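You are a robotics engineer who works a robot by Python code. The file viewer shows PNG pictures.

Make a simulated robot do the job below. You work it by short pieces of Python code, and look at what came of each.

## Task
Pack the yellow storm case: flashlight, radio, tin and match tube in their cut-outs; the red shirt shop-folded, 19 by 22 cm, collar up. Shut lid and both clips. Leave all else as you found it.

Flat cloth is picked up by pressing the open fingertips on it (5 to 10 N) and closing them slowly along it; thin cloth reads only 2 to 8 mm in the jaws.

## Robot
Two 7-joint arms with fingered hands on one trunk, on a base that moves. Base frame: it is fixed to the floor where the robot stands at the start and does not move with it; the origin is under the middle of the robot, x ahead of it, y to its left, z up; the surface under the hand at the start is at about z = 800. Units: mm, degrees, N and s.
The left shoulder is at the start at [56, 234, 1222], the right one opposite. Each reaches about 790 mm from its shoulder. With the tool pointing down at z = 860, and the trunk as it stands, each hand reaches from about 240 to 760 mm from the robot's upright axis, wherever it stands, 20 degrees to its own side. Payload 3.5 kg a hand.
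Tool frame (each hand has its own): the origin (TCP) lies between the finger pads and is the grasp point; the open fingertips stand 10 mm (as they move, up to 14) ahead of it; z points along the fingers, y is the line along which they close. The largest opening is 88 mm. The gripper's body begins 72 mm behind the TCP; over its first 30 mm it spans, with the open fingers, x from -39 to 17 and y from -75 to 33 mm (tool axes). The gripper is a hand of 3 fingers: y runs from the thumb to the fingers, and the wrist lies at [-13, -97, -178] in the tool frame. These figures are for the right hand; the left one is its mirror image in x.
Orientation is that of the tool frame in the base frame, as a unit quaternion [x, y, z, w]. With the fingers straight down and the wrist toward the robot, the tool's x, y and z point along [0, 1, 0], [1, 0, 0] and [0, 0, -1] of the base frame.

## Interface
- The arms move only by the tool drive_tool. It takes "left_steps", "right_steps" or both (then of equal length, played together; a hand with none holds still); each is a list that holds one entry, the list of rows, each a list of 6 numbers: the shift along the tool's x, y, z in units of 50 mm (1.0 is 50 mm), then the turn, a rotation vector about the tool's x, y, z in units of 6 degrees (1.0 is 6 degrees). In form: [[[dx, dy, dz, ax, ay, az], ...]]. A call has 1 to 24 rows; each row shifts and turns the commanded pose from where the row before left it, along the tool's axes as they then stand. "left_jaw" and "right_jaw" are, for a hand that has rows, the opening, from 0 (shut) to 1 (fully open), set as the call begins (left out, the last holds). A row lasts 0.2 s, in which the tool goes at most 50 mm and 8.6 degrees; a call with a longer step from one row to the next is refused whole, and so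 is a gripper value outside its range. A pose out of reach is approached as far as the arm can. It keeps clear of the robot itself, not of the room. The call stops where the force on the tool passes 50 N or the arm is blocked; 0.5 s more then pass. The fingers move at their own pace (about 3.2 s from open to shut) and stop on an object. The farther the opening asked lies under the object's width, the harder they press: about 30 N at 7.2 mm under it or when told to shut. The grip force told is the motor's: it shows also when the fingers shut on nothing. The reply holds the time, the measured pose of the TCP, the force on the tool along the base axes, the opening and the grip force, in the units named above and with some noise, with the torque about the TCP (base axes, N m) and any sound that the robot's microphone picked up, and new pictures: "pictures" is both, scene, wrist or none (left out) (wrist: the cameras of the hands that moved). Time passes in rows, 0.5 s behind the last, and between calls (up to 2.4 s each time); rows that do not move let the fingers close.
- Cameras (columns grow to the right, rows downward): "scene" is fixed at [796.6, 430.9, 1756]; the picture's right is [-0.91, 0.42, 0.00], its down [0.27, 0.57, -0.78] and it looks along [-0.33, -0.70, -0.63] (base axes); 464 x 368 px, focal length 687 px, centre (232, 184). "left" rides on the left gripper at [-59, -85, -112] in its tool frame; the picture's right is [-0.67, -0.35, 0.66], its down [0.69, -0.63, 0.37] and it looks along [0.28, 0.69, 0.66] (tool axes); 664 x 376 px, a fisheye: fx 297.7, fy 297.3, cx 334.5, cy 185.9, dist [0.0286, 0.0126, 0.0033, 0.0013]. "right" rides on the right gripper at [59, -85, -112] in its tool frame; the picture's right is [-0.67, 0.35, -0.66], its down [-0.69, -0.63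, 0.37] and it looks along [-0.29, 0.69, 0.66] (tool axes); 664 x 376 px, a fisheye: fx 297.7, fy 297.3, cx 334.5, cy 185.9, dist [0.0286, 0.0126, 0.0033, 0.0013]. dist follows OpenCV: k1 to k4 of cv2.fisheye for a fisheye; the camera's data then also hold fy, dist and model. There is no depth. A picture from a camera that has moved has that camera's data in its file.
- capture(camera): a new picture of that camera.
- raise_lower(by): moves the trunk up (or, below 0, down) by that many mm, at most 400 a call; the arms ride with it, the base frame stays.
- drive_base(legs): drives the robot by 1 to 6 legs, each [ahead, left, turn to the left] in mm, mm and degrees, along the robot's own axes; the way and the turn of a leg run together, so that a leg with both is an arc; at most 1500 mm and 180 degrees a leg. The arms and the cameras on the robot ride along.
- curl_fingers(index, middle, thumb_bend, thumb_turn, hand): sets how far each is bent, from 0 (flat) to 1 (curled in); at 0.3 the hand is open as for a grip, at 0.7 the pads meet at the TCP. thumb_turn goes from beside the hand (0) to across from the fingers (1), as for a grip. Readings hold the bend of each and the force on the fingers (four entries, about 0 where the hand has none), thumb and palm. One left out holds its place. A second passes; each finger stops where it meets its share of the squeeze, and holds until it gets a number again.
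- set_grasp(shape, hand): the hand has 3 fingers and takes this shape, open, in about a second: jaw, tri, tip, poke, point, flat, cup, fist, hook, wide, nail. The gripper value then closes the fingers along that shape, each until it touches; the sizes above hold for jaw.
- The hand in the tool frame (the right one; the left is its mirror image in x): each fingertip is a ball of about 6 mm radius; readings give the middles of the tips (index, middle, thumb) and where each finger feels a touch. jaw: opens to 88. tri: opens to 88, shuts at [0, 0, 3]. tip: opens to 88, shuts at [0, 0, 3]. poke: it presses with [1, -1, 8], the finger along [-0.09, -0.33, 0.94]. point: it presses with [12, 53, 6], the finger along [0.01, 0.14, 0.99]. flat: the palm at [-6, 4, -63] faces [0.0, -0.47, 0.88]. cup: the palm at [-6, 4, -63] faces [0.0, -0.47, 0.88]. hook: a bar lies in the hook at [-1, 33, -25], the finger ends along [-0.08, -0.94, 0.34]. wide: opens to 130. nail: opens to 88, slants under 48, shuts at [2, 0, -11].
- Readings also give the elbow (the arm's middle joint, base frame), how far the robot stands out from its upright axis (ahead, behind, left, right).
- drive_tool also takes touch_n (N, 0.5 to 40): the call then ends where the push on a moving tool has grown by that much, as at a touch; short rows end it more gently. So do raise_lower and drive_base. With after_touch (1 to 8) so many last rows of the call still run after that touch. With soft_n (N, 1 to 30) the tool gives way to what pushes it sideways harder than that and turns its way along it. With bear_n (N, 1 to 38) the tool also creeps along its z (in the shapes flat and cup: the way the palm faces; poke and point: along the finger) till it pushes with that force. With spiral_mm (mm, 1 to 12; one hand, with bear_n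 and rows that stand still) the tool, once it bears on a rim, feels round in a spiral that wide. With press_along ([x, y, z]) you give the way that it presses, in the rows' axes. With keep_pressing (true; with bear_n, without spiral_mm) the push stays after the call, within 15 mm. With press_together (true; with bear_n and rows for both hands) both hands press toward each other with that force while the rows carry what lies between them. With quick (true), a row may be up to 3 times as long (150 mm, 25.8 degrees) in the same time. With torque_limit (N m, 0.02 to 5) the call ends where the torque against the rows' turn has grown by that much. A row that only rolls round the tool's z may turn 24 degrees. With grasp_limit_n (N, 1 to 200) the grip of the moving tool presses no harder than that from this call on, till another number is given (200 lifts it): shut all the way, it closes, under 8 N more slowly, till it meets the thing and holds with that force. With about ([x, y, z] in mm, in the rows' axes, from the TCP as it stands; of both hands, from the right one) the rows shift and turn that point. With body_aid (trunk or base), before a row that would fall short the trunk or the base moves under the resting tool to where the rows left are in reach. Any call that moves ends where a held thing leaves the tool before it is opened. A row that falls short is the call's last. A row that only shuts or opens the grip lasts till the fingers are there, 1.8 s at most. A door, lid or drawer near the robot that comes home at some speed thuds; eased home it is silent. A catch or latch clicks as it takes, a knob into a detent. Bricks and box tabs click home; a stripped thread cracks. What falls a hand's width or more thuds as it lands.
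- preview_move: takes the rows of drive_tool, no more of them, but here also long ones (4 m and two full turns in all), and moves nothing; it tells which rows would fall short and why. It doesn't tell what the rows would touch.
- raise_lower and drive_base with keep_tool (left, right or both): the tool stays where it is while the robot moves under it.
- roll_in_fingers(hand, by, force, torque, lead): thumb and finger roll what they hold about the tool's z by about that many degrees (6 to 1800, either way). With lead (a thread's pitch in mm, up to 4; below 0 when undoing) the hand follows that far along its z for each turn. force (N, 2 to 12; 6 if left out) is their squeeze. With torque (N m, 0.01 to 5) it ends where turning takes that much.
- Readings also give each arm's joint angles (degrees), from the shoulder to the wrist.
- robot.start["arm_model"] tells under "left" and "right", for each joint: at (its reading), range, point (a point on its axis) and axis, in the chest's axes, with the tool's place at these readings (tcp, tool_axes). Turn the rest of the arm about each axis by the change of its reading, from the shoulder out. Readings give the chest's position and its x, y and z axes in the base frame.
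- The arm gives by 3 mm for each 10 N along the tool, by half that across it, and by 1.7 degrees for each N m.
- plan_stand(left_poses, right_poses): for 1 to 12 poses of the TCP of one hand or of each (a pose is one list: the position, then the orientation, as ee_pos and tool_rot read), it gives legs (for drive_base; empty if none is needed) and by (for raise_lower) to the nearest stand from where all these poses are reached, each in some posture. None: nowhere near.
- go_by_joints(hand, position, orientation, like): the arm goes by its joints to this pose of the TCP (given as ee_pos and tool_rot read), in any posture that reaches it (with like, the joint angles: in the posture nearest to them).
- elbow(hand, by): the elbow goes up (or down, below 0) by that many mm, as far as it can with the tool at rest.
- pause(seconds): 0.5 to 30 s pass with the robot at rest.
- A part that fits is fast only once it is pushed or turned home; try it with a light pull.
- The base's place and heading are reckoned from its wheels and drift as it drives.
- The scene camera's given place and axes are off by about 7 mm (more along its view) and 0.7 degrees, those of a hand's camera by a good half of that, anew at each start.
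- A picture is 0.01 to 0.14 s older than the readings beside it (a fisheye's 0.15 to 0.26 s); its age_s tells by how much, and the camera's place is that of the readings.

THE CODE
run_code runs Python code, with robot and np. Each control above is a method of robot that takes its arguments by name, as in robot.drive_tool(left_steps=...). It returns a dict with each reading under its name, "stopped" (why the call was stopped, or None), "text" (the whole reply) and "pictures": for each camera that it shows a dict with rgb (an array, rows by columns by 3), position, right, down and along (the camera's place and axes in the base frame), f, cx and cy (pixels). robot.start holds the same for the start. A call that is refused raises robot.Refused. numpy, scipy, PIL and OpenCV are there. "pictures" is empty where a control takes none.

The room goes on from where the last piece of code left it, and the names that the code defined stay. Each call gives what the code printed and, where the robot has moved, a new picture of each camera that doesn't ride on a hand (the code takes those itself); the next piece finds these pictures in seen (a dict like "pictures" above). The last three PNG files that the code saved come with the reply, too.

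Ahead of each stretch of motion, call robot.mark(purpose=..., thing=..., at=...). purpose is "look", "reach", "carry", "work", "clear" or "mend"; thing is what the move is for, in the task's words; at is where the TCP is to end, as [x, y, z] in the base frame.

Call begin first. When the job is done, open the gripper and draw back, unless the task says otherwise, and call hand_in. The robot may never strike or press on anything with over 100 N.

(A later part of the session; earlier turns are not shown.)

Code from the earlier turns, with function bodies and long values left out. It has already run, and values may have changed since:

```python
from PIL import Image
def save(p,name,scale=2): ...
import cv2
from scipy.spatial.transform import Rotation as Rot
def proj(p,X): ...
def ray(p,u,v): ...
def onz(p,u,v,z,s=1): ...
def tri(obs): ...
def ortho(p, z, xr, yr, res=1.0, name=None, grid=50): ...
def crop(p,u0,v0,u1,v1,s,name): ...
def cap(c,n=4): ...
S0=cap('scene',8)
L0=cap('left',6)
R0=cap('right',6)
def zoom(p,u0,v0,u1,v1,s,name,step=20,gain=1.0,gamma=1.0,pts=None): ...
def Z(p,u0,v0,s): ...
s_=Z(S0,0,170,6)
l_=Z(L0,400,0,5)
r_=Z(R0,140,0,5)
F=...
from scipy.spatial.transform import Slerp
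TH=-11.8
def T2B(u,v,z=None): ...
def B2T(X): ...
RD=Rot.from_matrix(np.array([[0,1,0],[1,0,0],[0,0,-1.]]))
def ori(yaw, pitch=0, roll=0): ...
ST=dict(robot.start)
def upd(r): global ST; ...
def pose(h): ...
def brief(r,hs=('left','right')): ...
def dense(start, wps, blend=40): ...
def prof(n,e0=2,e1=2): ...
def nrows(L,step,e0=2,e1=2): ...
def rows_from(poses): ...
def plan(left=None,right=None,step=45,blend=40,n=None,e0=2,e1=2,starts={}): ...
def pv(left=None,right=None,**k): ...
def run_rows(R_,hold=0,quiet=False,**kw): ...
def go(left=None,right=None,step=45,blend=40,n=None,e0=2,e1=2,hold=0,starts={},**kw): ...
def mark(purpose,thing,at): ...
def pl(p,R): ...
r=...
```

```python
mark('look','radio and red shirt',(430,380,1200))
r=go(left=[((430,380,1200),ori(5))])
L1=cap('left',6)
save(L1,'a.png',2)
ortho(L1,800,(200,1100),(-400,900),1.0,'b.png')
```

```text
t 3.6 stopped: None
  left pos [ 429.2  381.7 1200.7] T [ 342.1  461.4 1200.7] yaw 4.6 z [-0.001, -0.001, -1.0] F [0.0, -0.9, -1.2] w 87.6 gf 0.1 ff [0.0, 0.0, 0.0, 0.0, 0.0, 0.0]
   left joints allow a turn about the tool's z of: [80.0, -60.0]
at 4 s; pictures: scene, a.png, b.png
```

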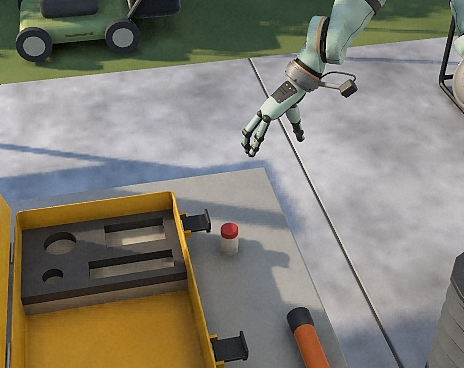

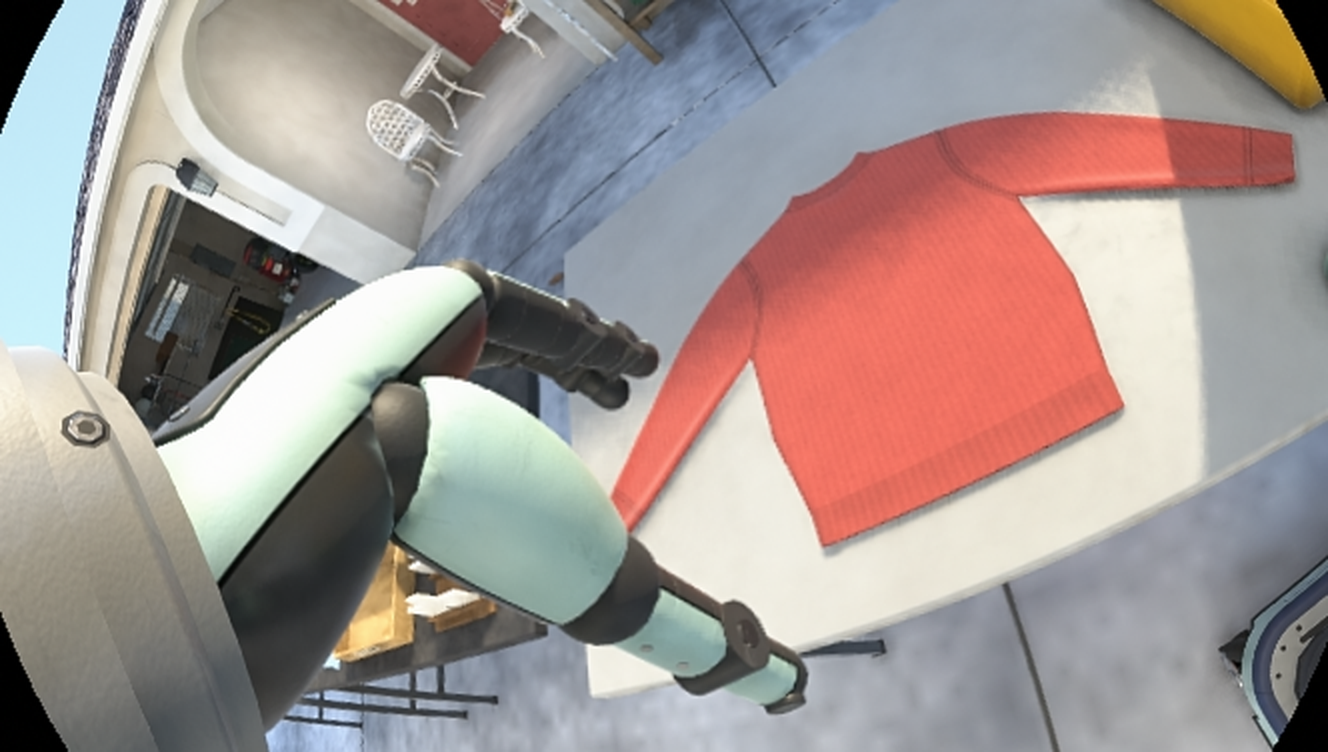

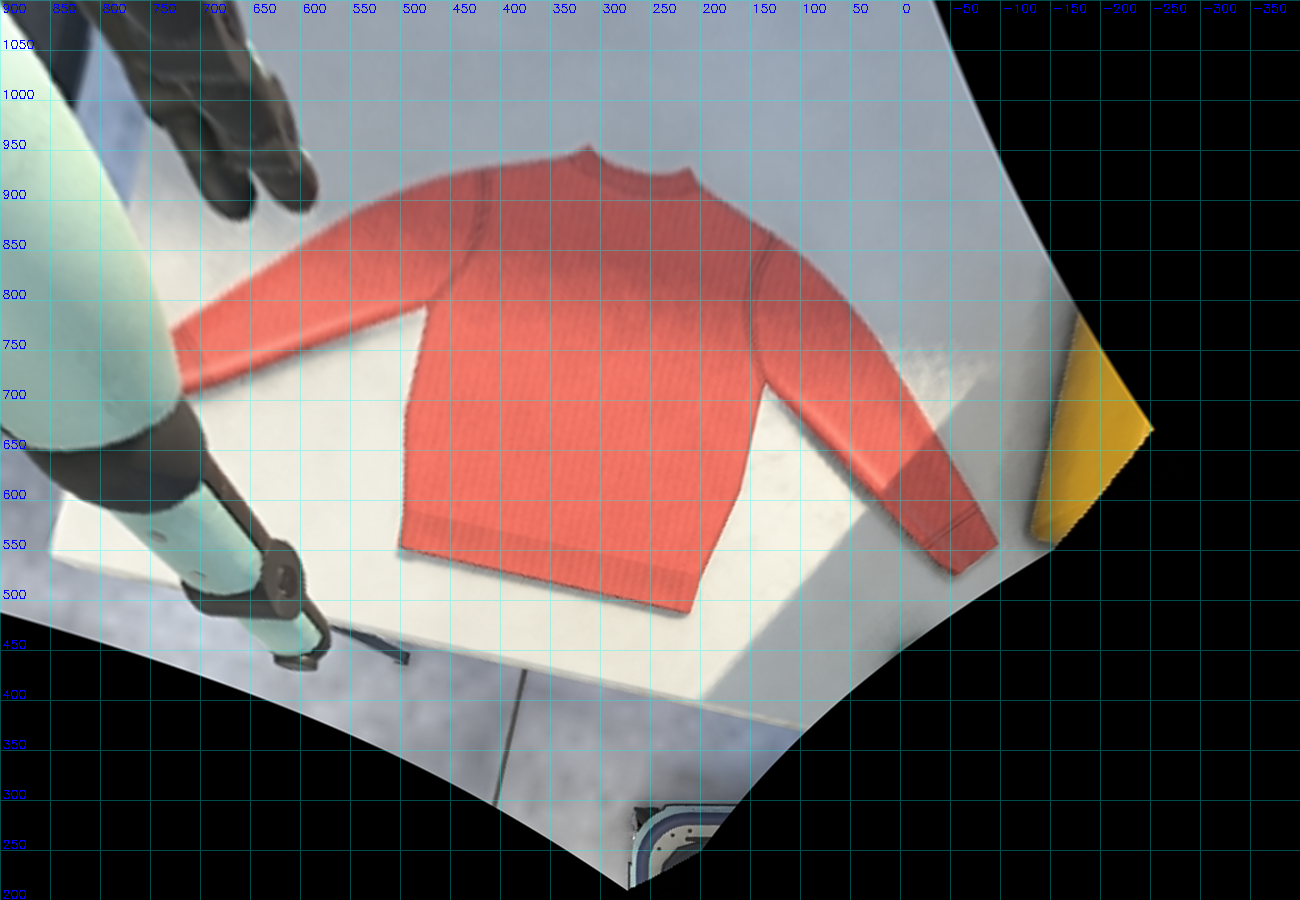

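```python
zoom(L1,120,230,320,376,7,'a.png',gamma=.7)
zoom(L0,100,250,260,376,8,'b.png',gamma=.7)
zoom(L0,180,0,400,110,6,'c.png',gamma=.7)
```

```text
at 4 s; pictures: a.png, b.png, c.png
```

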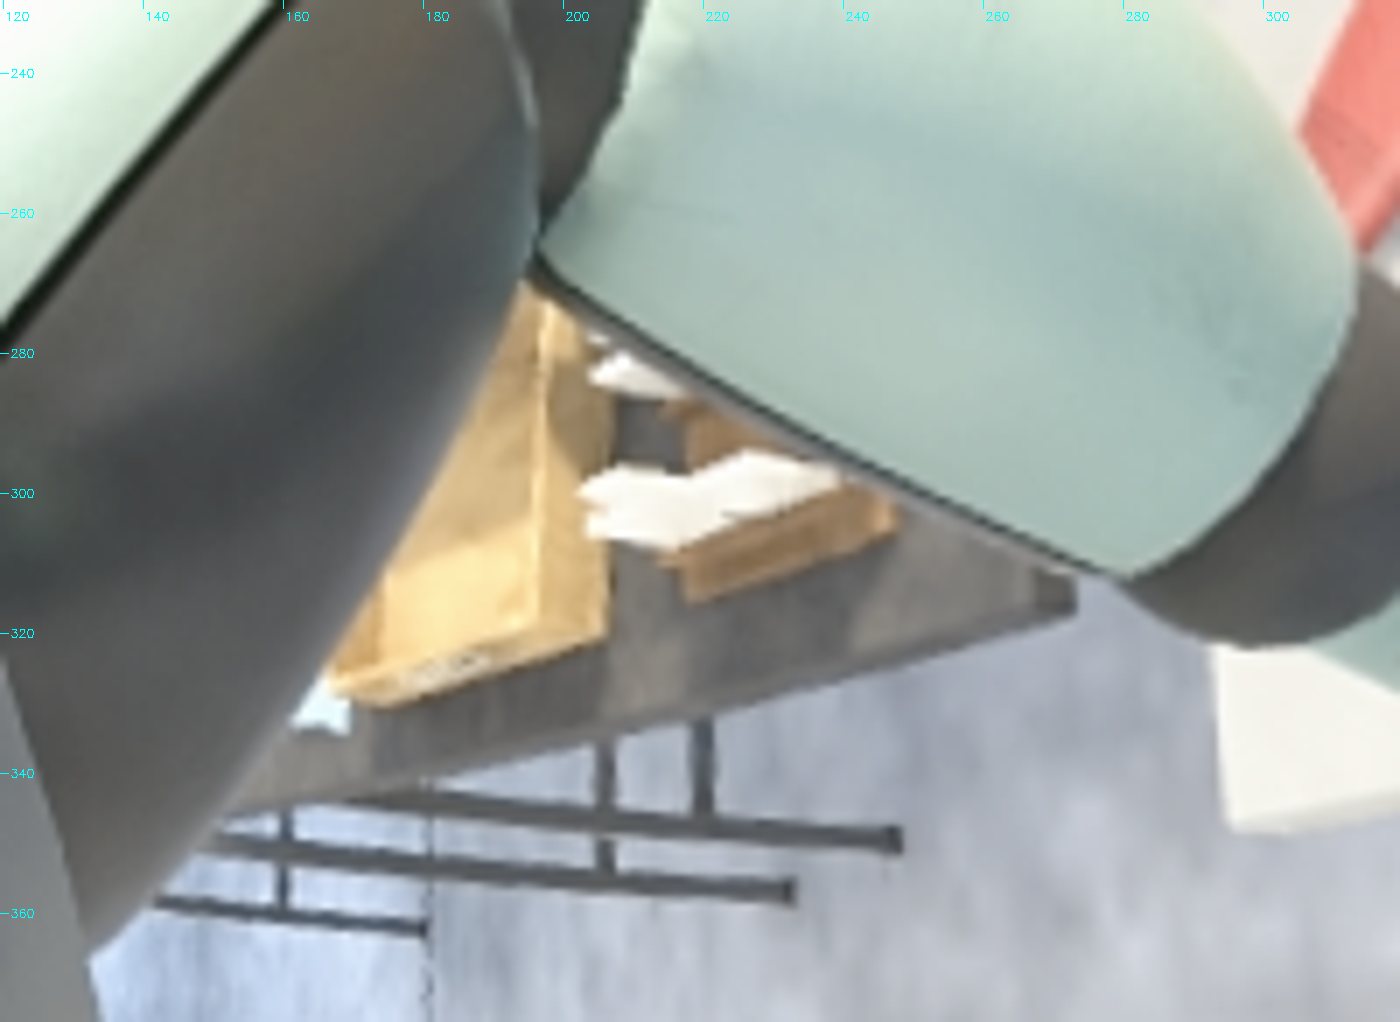

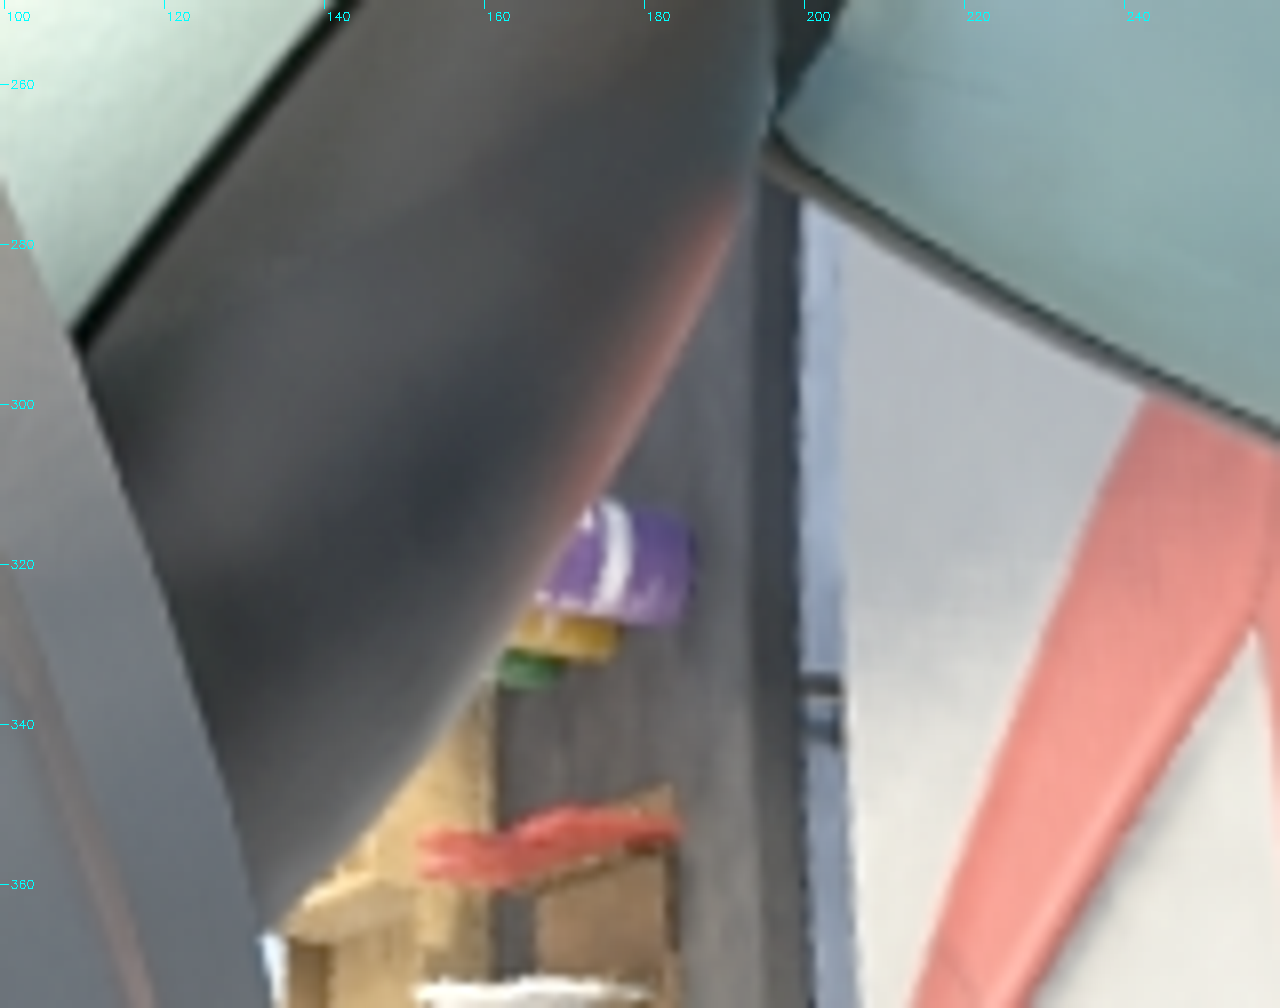

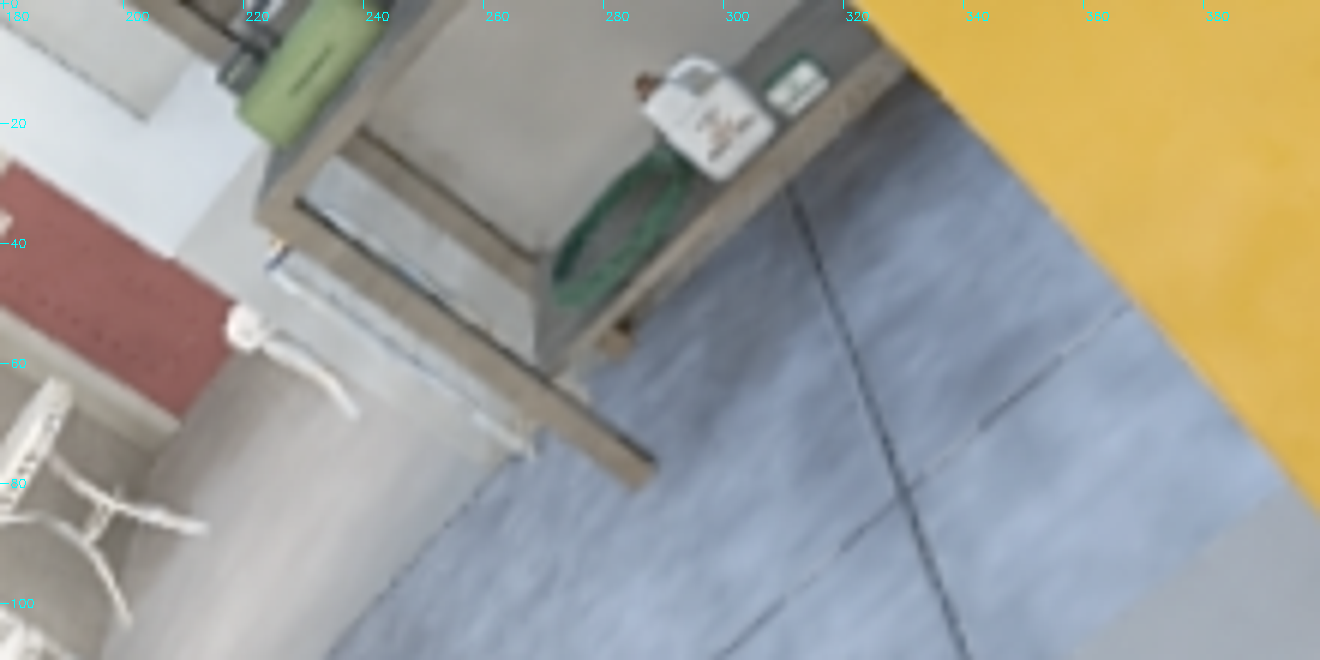

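```python
S1=cap('scene',6)
def orthoT(p,z,ur,vr,res=1.0,name=None,grid=50,gamma=1.0,pts=None):
    us=np.arange(ur[1],ur[0],-res);vs=np.arange(vr[1],vr[0],-res)
    U,V=np.meshgrid(us,vs,indexing='ij');c,s=np.cos(np.radians(TH)),np.sin(np.radians(TH))
    uv=proj(p,np.stack([c*U-s*V,s*U+c*V,np.full_like(U,z)],-1)).astype(np.float32)
    src=(255*(np.asarray(p['rgb'])/255.)**gamma).astype(np.uint8)
    im=np.ascontiguousarray(cv2.remap(src,uv[...,0],uv[...,1],cv2.INTER_CUBIC))
    if grid:
        ov=im.copy()
        for x in range(int(np.ceil(ur[0]/grid))*grid,int(ur[1])+1,grid):
            r=int(round((ur[1]-x)/res));cv2.line(ov,(0,r),(im.shape[1],r),(0,255,255),1)
        for y in range(int(np.ceil(vr[0]/grid))*grid,int(vr[1])+1,grid):
            c=int(round((vr[1]-y)/res));cv2.line(ov,(c,0),(c,im.shape[0]),(0,255,255),1)
        im=cv2.addWeighted(ov,.25,im,.75,0)
        for x in range(int(np.ceil(ur[0]/grid))*grid,int(ur[1])+1,grid):
            r=int(round((ur[1]-x)/res));cv2.putText(im,str(x),(2,r-2),0,.4,(0,0,255),1)
        for y in range(int(np.ceil(vr[0]/grid))*grid,int(vr[1])+1,grid):
            c=int(round((vr[1]-y)/res));cv2.putText(im,str(y),(c+2,12),0,.4,(0,0,255),1)
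    if pts is not None:
        for pl_ in pts:
            q=np.array([[(vr[1]-a[1])/res,(ur[1]-a[0])/res] for a in pl_])
            if len(q)==1: cv2.drawMarker(im,tuple(int(round(t)) for t in q[0]),(255,0,255),cv2.MARKER_CROSS,10,1)
            else: cv2.polylines(im,[np.round(q*16).astype(np.int32)],False,(0,255,0),1,cv2.LINE_AA,4)
    if name: Image.fromarray(im).save(name)
    return im
ims=[orthoT(p,800,(250,1350),(-800,1100),2.0,None,100) for p in (S1,R0,L0,L1)]
Image.fromarray(np.vstack([np.hstack(ims[:2]),np.hstack(ims[2:])])).save('a.png')
```

```text
at 4 s; pictures: a.png
```

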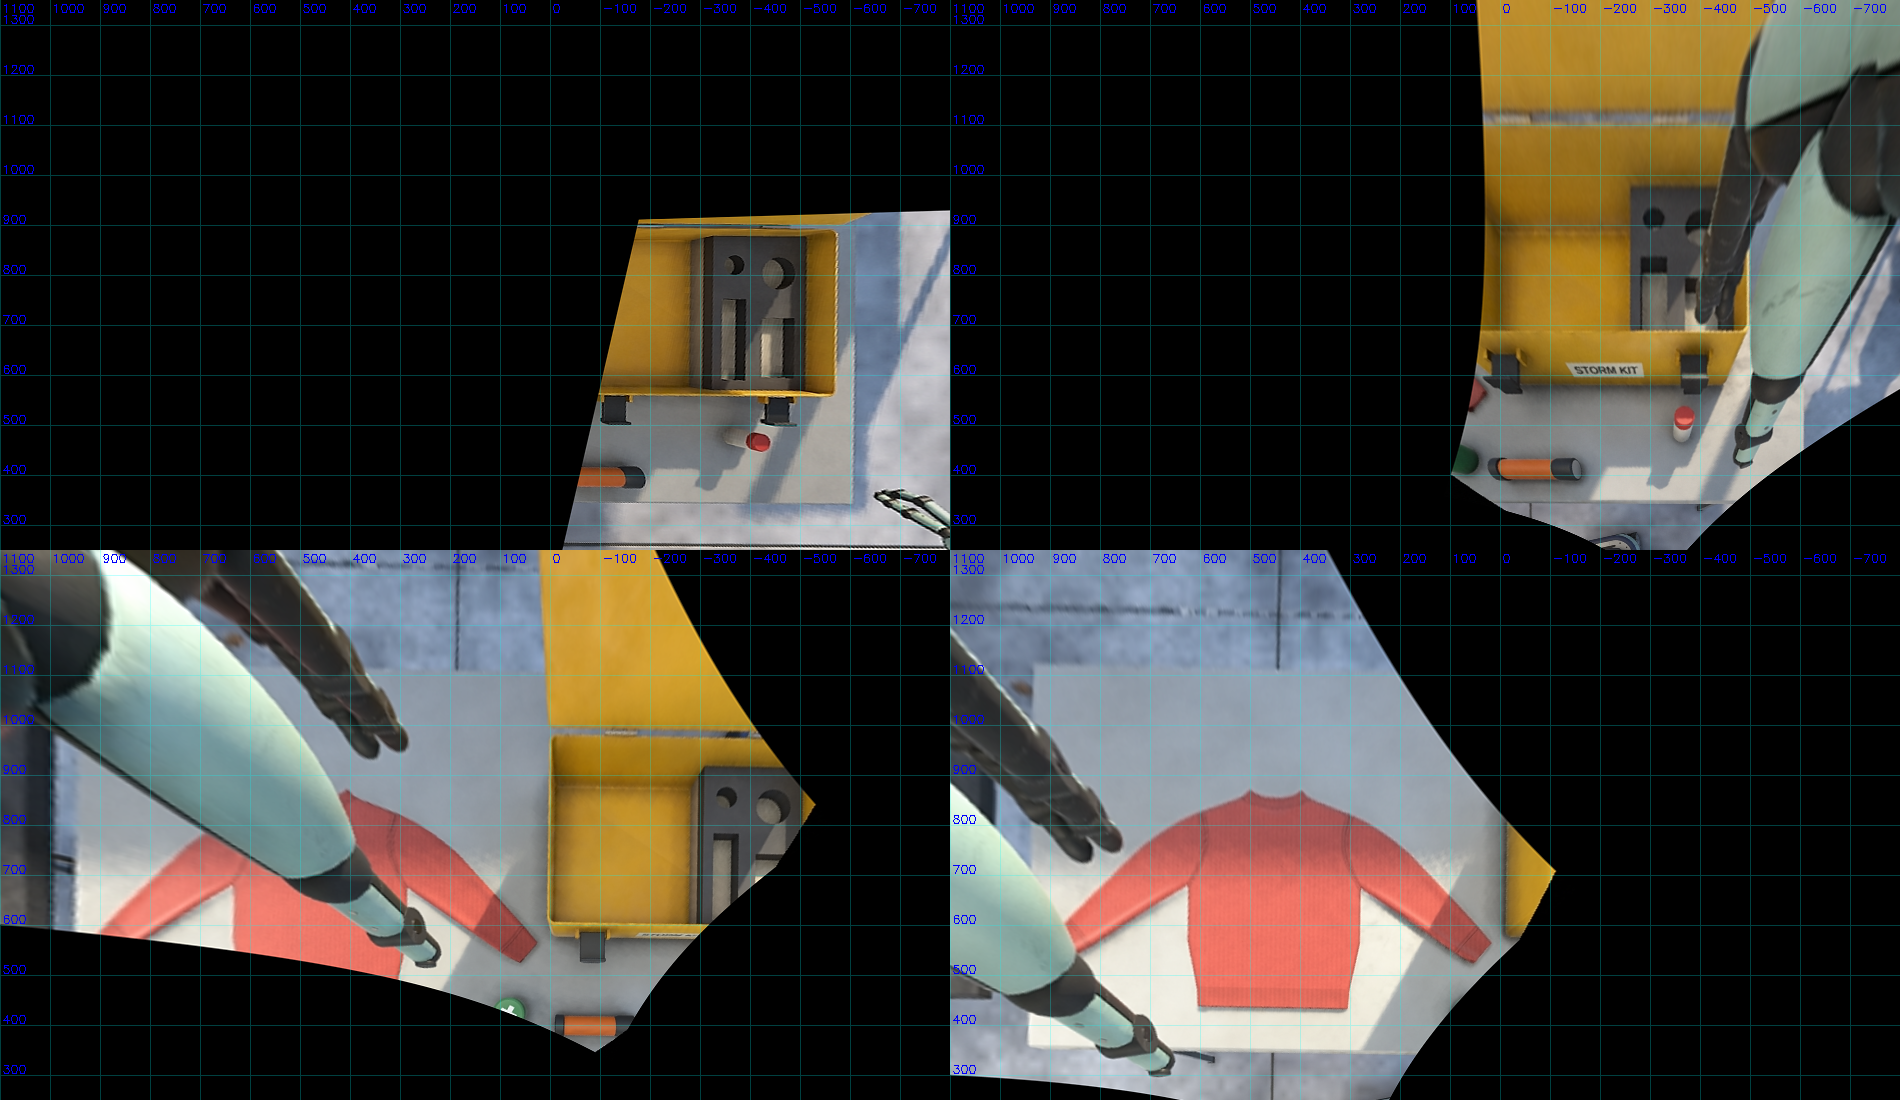

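```python
AM=robot.start['arm_model']
def fk(h,q):
    m=AM[h];R=np.eye(3);t=np.zeros(3);pts=[]
    for i in range(7):
        a=np.array(m['axis'][i]);a=a/np.linalg.norm(a);c=np.array(m['point'][i])
        pts.append(R@c+t)
        Ri=Rot.from_rotvec(a*np.radians(q[i]-m['at'][i])).as_matrix()
        t=t+R@(c-Ri@c);R=R@Ri
    return R@np.array(m['tcp'])+t,R@np.array(m['tool_axes']).T,np.array(pts)
def chest(): return np.array(ST['chest position']),np.array(ST['chest axes']).T
for h in('left','right'):
    p,R,pts=fk(h,ST[h+'_joint angles']);c,C=chest();print(h,C@p+c,ST[h+'_ee_pos'],ST[h+'_joint angles']);print((C@pts.T).T+c)
def pvb(bu,bv,hd,left=None,right=None,dz=0):
    x0,y0,h0=ST['robot x, y, heading'];b=T2B(bu,bv,0)
    Rz=Rot.from_euler('z',h0-hd,degrees=True)
    out={}
    for h,w in(('left',left),('right',right)):
        if w:
            ps=[pose(h)]+[(Rz.apply(np.array(p)-b)+[x0,y0,-dz],Rz*R) for p,R in w]
            out[h+'_steps']=[rows_from(ps)]
    try: t=robot.preview_move(**out)['text']
    except robot.Refused as e: t='refused '+str(e)
    return ' | '.join(l for l in t.split('\n') if 'fingertips at' not in l)
def TP(u,v,z,yaw=0,pitch=0,roll=0): return (T2B(u,v,z),ori(TH+yaw,pitch,roll))
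seq=[TP(409,-73,960),TP(409,-73,822),TP(409,-73,960),TP(663,-313,960,90),TP(663,-313,865,90),TP(650,-388,960,90),TP(429,74,960,20),TP(429,74,840,20),TP(429,74,960,20),TP(801,-400,960,0),TP(801,-400,870,0),TP(485,-364,960,0),TP(485,-364,850,0),TP(811,-313,960,0),TP(811,-313,880,0)]
for b in [(160,-46,0),(130,-60,TH),(100,-100,TH),(130,-130,TH),(100,-60,-25)]:
    print(b,pvb(*b,right=seq))
```

```text
left [ 426.8  383.9 1201.6] [429.2, 381.7, 1200.7] [40.5, 78.0, 7.9, 115.3, 121.8, -129.8, 83.8]
[[  33.6  175.3 1202.2]
 [  47.   241.2 1205.5]
 [  74.7  326.4 1194.4]
 [ 160.7  520.9 1187.7]
 [ 226.3  494.3 1252.4]
 [ 329.3  389.2 1379.4]
 [ 362.2  391.8 1335.5]]
right [ 310.8 -442.6 1038.7] [313.1, -444.3, 1036.1] [41.0, 137.1, -67.0, 135.7, 90.1, -17.3, 35.9]
[[  33.7 -170.8 1202.8]
 [  47.  -236.7 1206.6]
 [  22.1 -301.4 1264.4]
 [ -13.  -467.8 1392.2]
 [  67.2 -481.2 1341.2]
 [ 214.2 -455.1 1216.7]
 [ 247.2 -455.1 1172.8]]
(160, -46, 0) right hand would fall short: row 1, 2, 3, 4, 5, 6, 7, 8, 9, 10, 11, 12, 13, 14, 15 (row 1: joint 4 at its end (1 is at the shoulder); short by 336.0 mm and 10.0 degrees; another posture of the arm reaches the last pose; with body_aid the robot looks for a place from which the rows are in reach)
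(130, -60, -11.8) right hand would fall short: row 1, 2, 3, 4, 5, 6, 7, 8, 9, 10, 11, 12, 13, 14, 15 (row 1: joint 4 at its end (1 is at the shoulder); short by 385.0 mm and 0.0 degrees; another posture of the arm reaches the last pose; with body_aid the robot looks for a place from which the rows are in reach)
(100, -100, -11.8) right hand would fall short: row 1, 2, 3, 4, 5, 6, 7, 8, 9, 10, 11, 12, 13, 14, 15 (row 1: joint 4 at its end (1 is at the shoulder); short by 422.0 mm and 0.0 degrees; another posture of the arm reaches the last pose; with body_aid the robot looks for a place from which the rows are in reach)
(130, -130, -11.8) right hand would fall short: row 1, 2, 3, 4, 5, 6, 7, 8, 9, 10, 11, 12, 13, 14, 15 (row 1: joint 4 at its end (1 is at the shoulder); short by 456.0 mm and 0.0 degrees; another posture of the arm reaches the last pose; with body_aid the robot looks for a place from which the rows are in reach)
(100, -60, -25) right hand would fall short: row 1, 2, 3, 4, 5, 6, 7, 8, 9, 10, 11, 12, 13, 14, 15 (row 1: joint 4 at its end (1 is at the shoulder); short by 445.0 mm and 12.0 degrees; the last pose is in reach with the trunk moved by -200.0 mm; with body_aid the robot looks for a place from which the rows are in reach)
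at 4 s; pictures: scene
```

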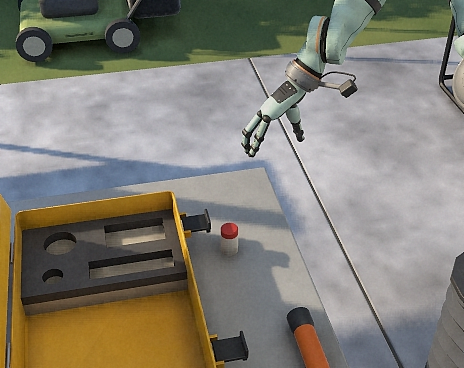

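```python
seq=[TP(480,-380,950),TP(440,-200,930),TP(409,-73,900),TP(409,-73,822),TP(409,-73,900),TP(500,-150,960,30),TP(663,-313,960,90),TP(663,-313,865,90),TP(650,-388,960,90),TP(500,-100,960,60),TP(429,74,920,50),TP(429,74,840,50),TP(429,74,920,50),TP(520,-100,960,30),TP(801,-400,960,10),TP(801,-400,870,10),TP(801,-400,960,10),TP(485,-364,960,0),TP(485,-364,850,0),TP(485,-364,960,0),TP(811,-313,960,10),TP(811,-313,880,10)]
for b in [(160,-46,0),(130,-60,TH),(100,-100,TH),(130,-130,TH),(100,-60,-25),(120,-20,-25),(140,-100,-25)]:
    print(b,pvb(*b,right=seq))
```

```text
(160, -46, 0) right hand would fall short: row 1, 2, 3, 4, 5, 6, 7, 8, 9, 10, 11, 12, 13, 14, 15, 16, 17, 18, 19, 20, 21, 22 (row 1: joint 4 at its end (1 is at the shoulder); short by 69.0 mm and 7.0 degrees; another posture of the arm reaches the last pose; with body_aid the robot looks for a place from which the rows are in reach)
(130, -60, -11.8) right hand would fall short: row 2, 3, 4, 5, 6, 7, 8, 9, 10, 11, 12, 13, 14, 15, 16, 17, 18, 19, 21, 22 (row 2: joint 1, 4 at its end (1 is at the shoulder); short by 105.0 mm and 0.0 degrees; another posture of the arm reaches the last pose; with body_aid the robot looks for a place from which the rows are in reach)
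(100, -100, -11.8) every row is in reach
(130, -130, -11.8) right hand would fall short: row 2, 3, 4, 5, 6, 7, 8, 9, 10, 11, 12, 13, 14, 15, 16, 17, 18, 19, 20, 21, 22 (row 2: joint 1, 2, 4 at its end (1 is at the shoulder); short by 140.0 mm and 0.0 degrees; another posture of the arm reaches the last pose; with body_aid the robot looks for a place from which the rows are in reach)
(100, -60, -25) right hand would fall short: row 8, 9, 15, 16, 17, 21, 22 (row 8: the arm is stretched; short by 71.0 mm and 0.0 degrees; the last pose is in reach with the trunk moved by -200.0 mm; with body_aid the robot looks for a place from which the rows are in reach)
(120, -20, -25) right hand would fall short: row 8, 9, 15, 16, 17, 21, 22 (row 8: the arm is stretched; short by 24.0 mm and 0.0 degrees; the last pose is in reach with the trunk moved by -150.0 mm; with body_aid the robot looks for a place from which the rows are in reach)
(140, -100, -25) right hand would fall short: row 16, 22 (row 16: the arm is stretched; short by 21.0 mm and 0.0 degrees; the last pose is in reach with the trunk moved by -100.0 mm; with body_aid the robot looks for a place from which the rows are in reach)
at 4 s; pictures: scene
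```

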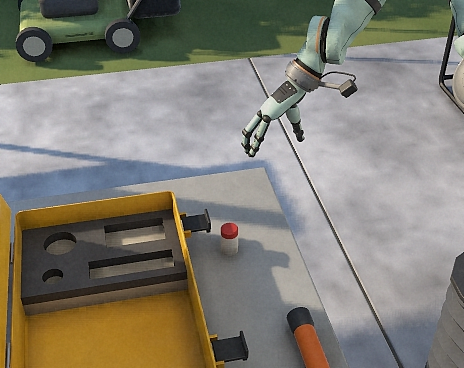

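```python
def fkj(h,q):
    m=AM[h];R=np.eye(3);t=np.zeros(3);pts=[];ax=[]
    for i in range(7):
        a=np.array(m['axis'][i]);a=a/np.linalg.norm(a);c=np.array(m['point'][i])
        pts.append(R@c+t);ax.append(R@a)
        th=np.radians(q[i]-m['at'][i]);K=np.array([[0,-a[2],a[1]],[a[2],0,-a[0]],[-a[1],a[0],0]])
        Ri=np.eye(3)+np.sin(th)*K+(1-np.cos(th))*K@K
        t=t+R@(c-Ri@c);R=R@Ri
    p=R@np.array(m['tcp'])+t;pts=np.array(pts);ax=np.array(ax)
    J=np.vstack([np.cross(ax,p-pts).T,ax.T*200])
    return p,R@np.array(m['tool_axes']).T,pts,J
def ik(h,p,Rm,q0,it=60,center=0.05):
    rg=np.array(AM[h]['range']);q=np.array(q0,float);mid=rg.mean(1);half=(rg[:,1]-rg[:,0])/2
    for k in range(it):
        pp,RR,pts,J=fkj(h,q)
        e=np.r_[p-pp,Rot.from_matrix(Rm@RR.T).as_rotvec()*200]
        if np.linalg.norm(e)<.3 and k>10: break
        Ji=J.T@np.linalg.inv(J@J.T+100*np.eye(6))
        dq=np.degrees(Ji@e)
        if k<it-15:
            g=-((q-mid)/half)**3*half*center
            dq+=(np.eye(7)-Ji@J)@g
        dq*=min(1,15/max(np.abs(dq).max(),1e-9))
        q=np.clip(q+dq,rg[:,0],rg[:,1])
    return q,np.linalg.norm(e),pts
def chest_at(bu,bv,hd,dz=0):
    c,C=chest();x0,y0,h0=ST['robot x, y, heading'];Rz=Rot.from_euler('z',hd-h0,degrees=True).as_matrix()
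    return Rz@(c-[x0,y0,0])+T2B(bu,bv,dz),Rz@C
def sols(h,P_,cC,n=25,seed=0):
    rng=np.random.default_rng(seed);rg=np.array(AM[h]['range']);c,C=cC;out=[]
    for i in range(n):
        q,e,pts=ik(h,C.T@(P_[0]-c),C.T@P_[1].as_matrix(),rng.uniform(rg[:,0],rg[:,1]),80)
        if e<1:
            mg=np.minimum(q-rg[:,0],rg[:,1]-q).min()
            if not any(np.abs(q-o[1]).max()<25 for o in out): out.append((mg,q,B2T(C@pts[3]+c)))
    return sorted(out,key=lambda o:-o[0])
cC=chest_at(120,-100,TH)
for nm,P_ in [('flash',TP(409,-73,822)),('slot',TP(663,-313,865,90)),('tin',TP(429,74,840,50)),('big',TP(801,-400,870,10)),('match',TP(485,-364,850,0))]:
    print(nm)
    for o in sols('right',P_,cC)[:4]: print('   %.0f'%o[0],o[1].round(0),o[2].round(0))
```

```text
flash
   27 [  12.    6.  -62.  117.   17. -122.  101.] [ 211. -338.  905.]
   26 [  37.   16.  -78.  118.   46. -133.  137.] [ 332. -369.  955.]
   17 [  -5.   -6.  -52.  116.   -4. -105.   73.] [ 122. -281.  907.]
   9 [  13.    6.  -62.  117.  114.  122. -163.] [ 213. -338.  905.]
slot
   46 [  51.   39.  -34.   60. -118.   94.   75.] [ 396. -474. 1063.]
   43 [  46.   21.    1.   60.   99. -121.  -40.] [ 390. -410. 1014.]
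   41 [ 53.  42. -41.  61. 123. -90. -50.] [ 399. -481. 1076.]
   23 [  50.    4.   33.   60.   77. -141.  -41.] [ 400. -334. 1011.]
tin
   27 [  93.    4. -107.   98.   49.  -60.  110.] [ 460. -235. 1173.]
   10 [ 19. -13. -52.  97.  25. -93.  37.] [ 237. -242.  926.]
   1 [ 122.  -12. -128.   97. -163.   39.  -52.] [ 403. -133. 1276.]
   0 [  91.    4. -106.   98. -164.   62. -105.] [ 461. -240. 1166.]
big
   42 [ 78.  44. -99.  44. 116. -31.  11.] [ 447. -454. 1167.]
   40 [ 55.  17.  16.  43.  37. -71.  -2.] [ 424. -385. 1050.]
   21 [ 66.   4.  63.  43. 143.  71. 118.] [ 442. -323. 1072.]
   16 [ 88.   7. 131.  43. -52. -51. -52.] [ 472. -307. 1157.]
match
   12 [ 10.  65. -36. 132.  42. -80.  85.] [ 208. -598. 1062.]
   11 [  73.   78. -113.  133.   26.  -66.  128.] [ 337. -587. 1217.]
   8 [  -2.  -15.   17.  131.   34. -104.   10.] [ 151. -268.  908.]
   3 [  0. -20.  21. 131. 147. 104. 119.] [ 160. -243.  915.]
at 4 s; pictures: none, as the robot has not moved
```

```python
seq=[TP(520,-420,980),TP(500,-250,960),TP(430,-110,930),TP(409,-73,900),TP(409,-73,822),TP(409,-73,900),TP(500,-150,960,30),TP(663,-313,960,90),TP(663,-313,865,90),TP(650,-388,960,90),TP(500,-100,960,60),TP(429,74,920,50),TP(429,74,840,50),TP(429,74,920,50),TP(520,-100,960,30),TP(801,-400,960,10),TP(801,-400,870,10),TP(801,-400,960,10),TP(485,-364,960,0),TP(485,-364,850,0),TP(485,-364,960,0),TP(811,-313,960,10),TP(811,-313,880,10)]
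for b in [(100,-100,TH),(115,-100,TH),(130,-100,TH),(115,-70,TH),(115,-130,TH),(110,-100,-5),(110,-130,0)]:
    print(b,pvb(*b,right=seq))
```

```text
(100, -100, -11.8) every row is in reach
(115, -100, -11.8) every row is in reach
(130, -100, -11.8) right hand would fall short: row 4, 19, 21 (row 4: joint 7 at its end (1 is at the shoulder); short by 48.0 mm and 0.0 degrees; another posture of the arm reaches the last pose; with body_aid the robot looks for a place from which the rows are in reach)
(115, -70, -11.8) every row is in reach
(115, -130, -11.8) every row is in reach
(110, -100, -5) right hand would fall short: row 19, 21 (row 19: joint 4 at its end (1 is at the shoulder); short by 10.0 mm and 0.0 degrees; another posture of the arm reaches the last pose; with body_aid the robot looks for a place from which the rows are in reach)
(110, -130, 0) right hand would fall short: row 2, 3, 4, 5, 6, 7, 8, 9, 10, 11, 12, 13, 14, 15, 16, 17, 18, 19, 20, 21, 22, 23 (row 2: joint 1, 2 at its end (1 is at the shoulder); short by 16.0 mm and 0.0 degrees; another posture of the arm reaches the last pose; with body_aid the robot looks for a place from which the rows are in reach)
at 4 s; pictures: scene
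```

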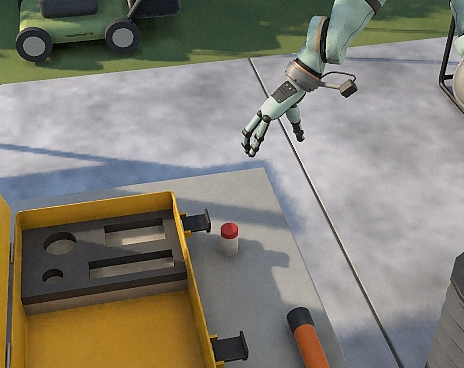

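```python
def leg_to(bu,bv,hd):
    x0,y0,h0=ST['robot x, y, heading'];d=T2B(bu,bv)-[x0,y0];a=np.radians(h0)
    d=np.array([np.cos(a)*d[0]+np.sin(a)*d[1],-np.sin(a)*d[0]+np.cos(a)*d[1]])
    ph=np.radians(hd-h0)
    if abs(ph)>1e-4:
        A=np.array([[np.sin(ph),-(1-np.cos(ph))],[1-np.cos(ph),np.sin(ph)]])/ph;d=np.linalg.solve(A,d)
    return [float(d[0]),float(d[1]),float(hd-h0)]
lg=leg_to(110,-100,TH);print(lg)
mark('reach','flashlight',T2B(425,-542,1036))
r=upd(robot.drive_base(legs=[lg]));brief(r);print(r['robot x, y, heading'],B2T(r['robot x, y, heading'][:2]))
R2=cap('right',6);L2=cap('left',6);S2=cap('scene',6)
save(R2,'a.png');save(L2,'b.png')
```

```text
[100.67794756698312, -107.60974110964841, -11.8]
t 5.6 stopped: None
  left pos [ 587.9  168.4 1201.1] T [ 541.   285.1 1201.1] yaw -6.8 z [-0.003, 0.0, -1.0] F [0.4, 0.3, -0.5] w 87.6 gf 0.1 ff [0.0, 0.0, 0.1, 0.0, 0.0, 0.0]
  right pos [ 309.  -617.3 1035.4] T [ 428.7 -541.1 1035.4] yaw -11.4 z [-0.003, 0.003, -1.0] F [-0.8, 0.1, 0.6] w 87.6 gf 0.0 ff [0.0, 0.0, 0.0, 0.1, 0.0, 0.0]
[87.7, -118.8, -11.7] [110.1 -98.4]
at 6 s; pictures: scene, a.png, b.png
```

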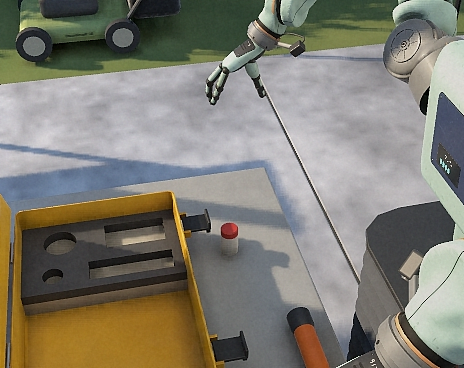

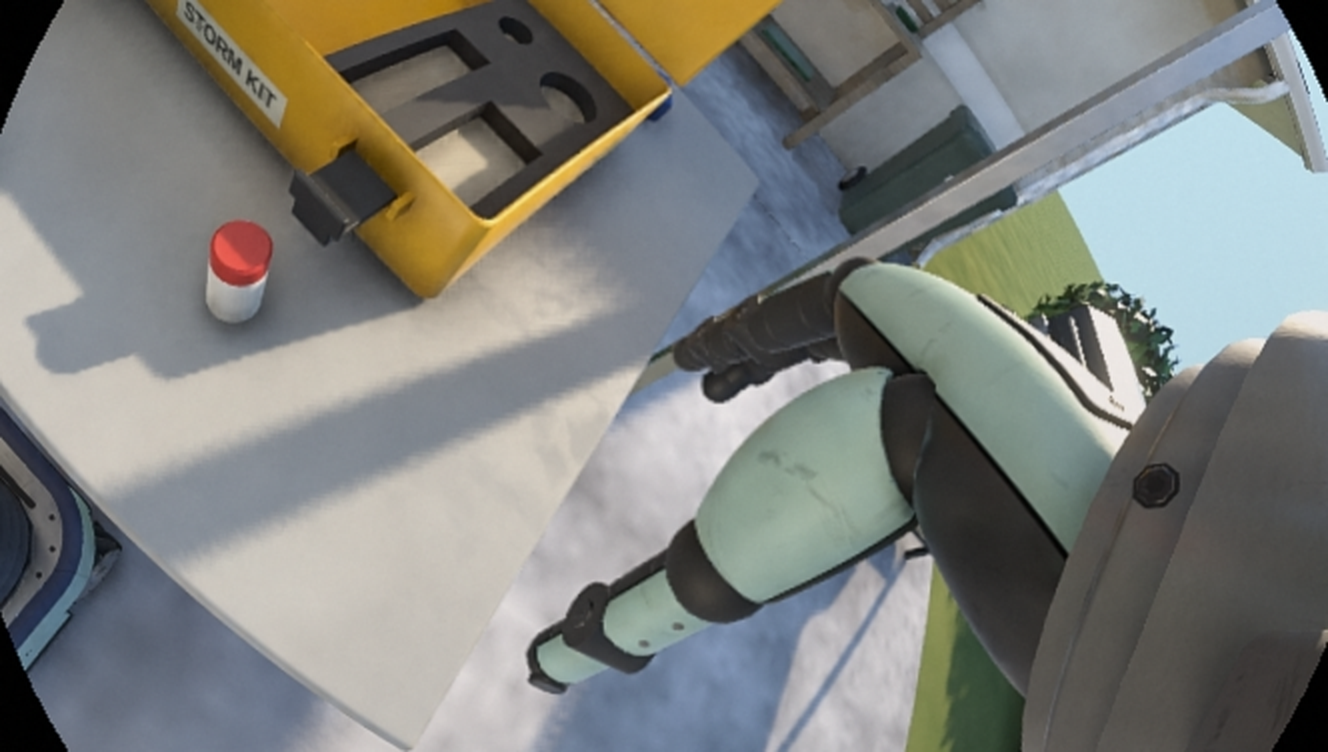

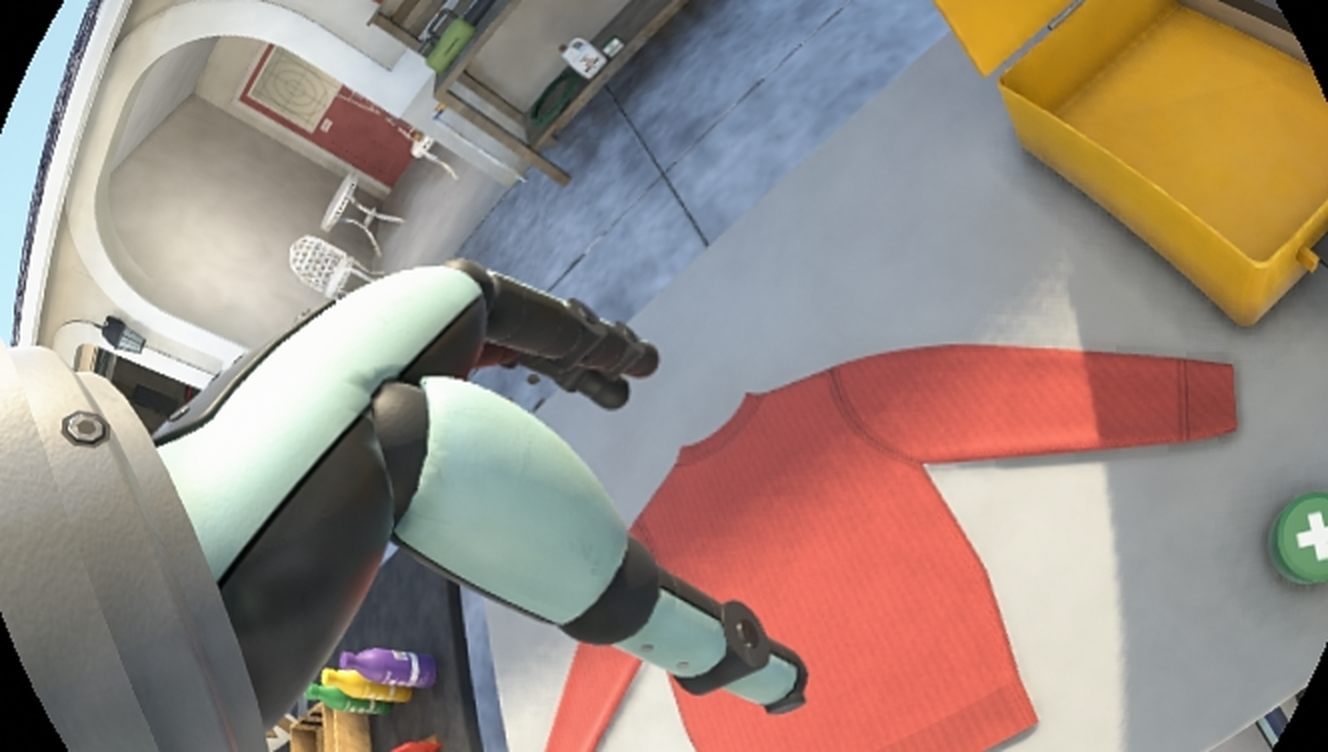

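```python
zoom(R2,270,0,410,110,10,'a.png',gamma=.6,step=10)
zoom(L0,500,0,580,50,14,'b.png',gamma=.7,step=10)
zoom(L2,440,0,560,70,10,'c.png',gamma=.7,step=10)
```

```text
at 6 s; pictures: a.png, b.png, c.png
```

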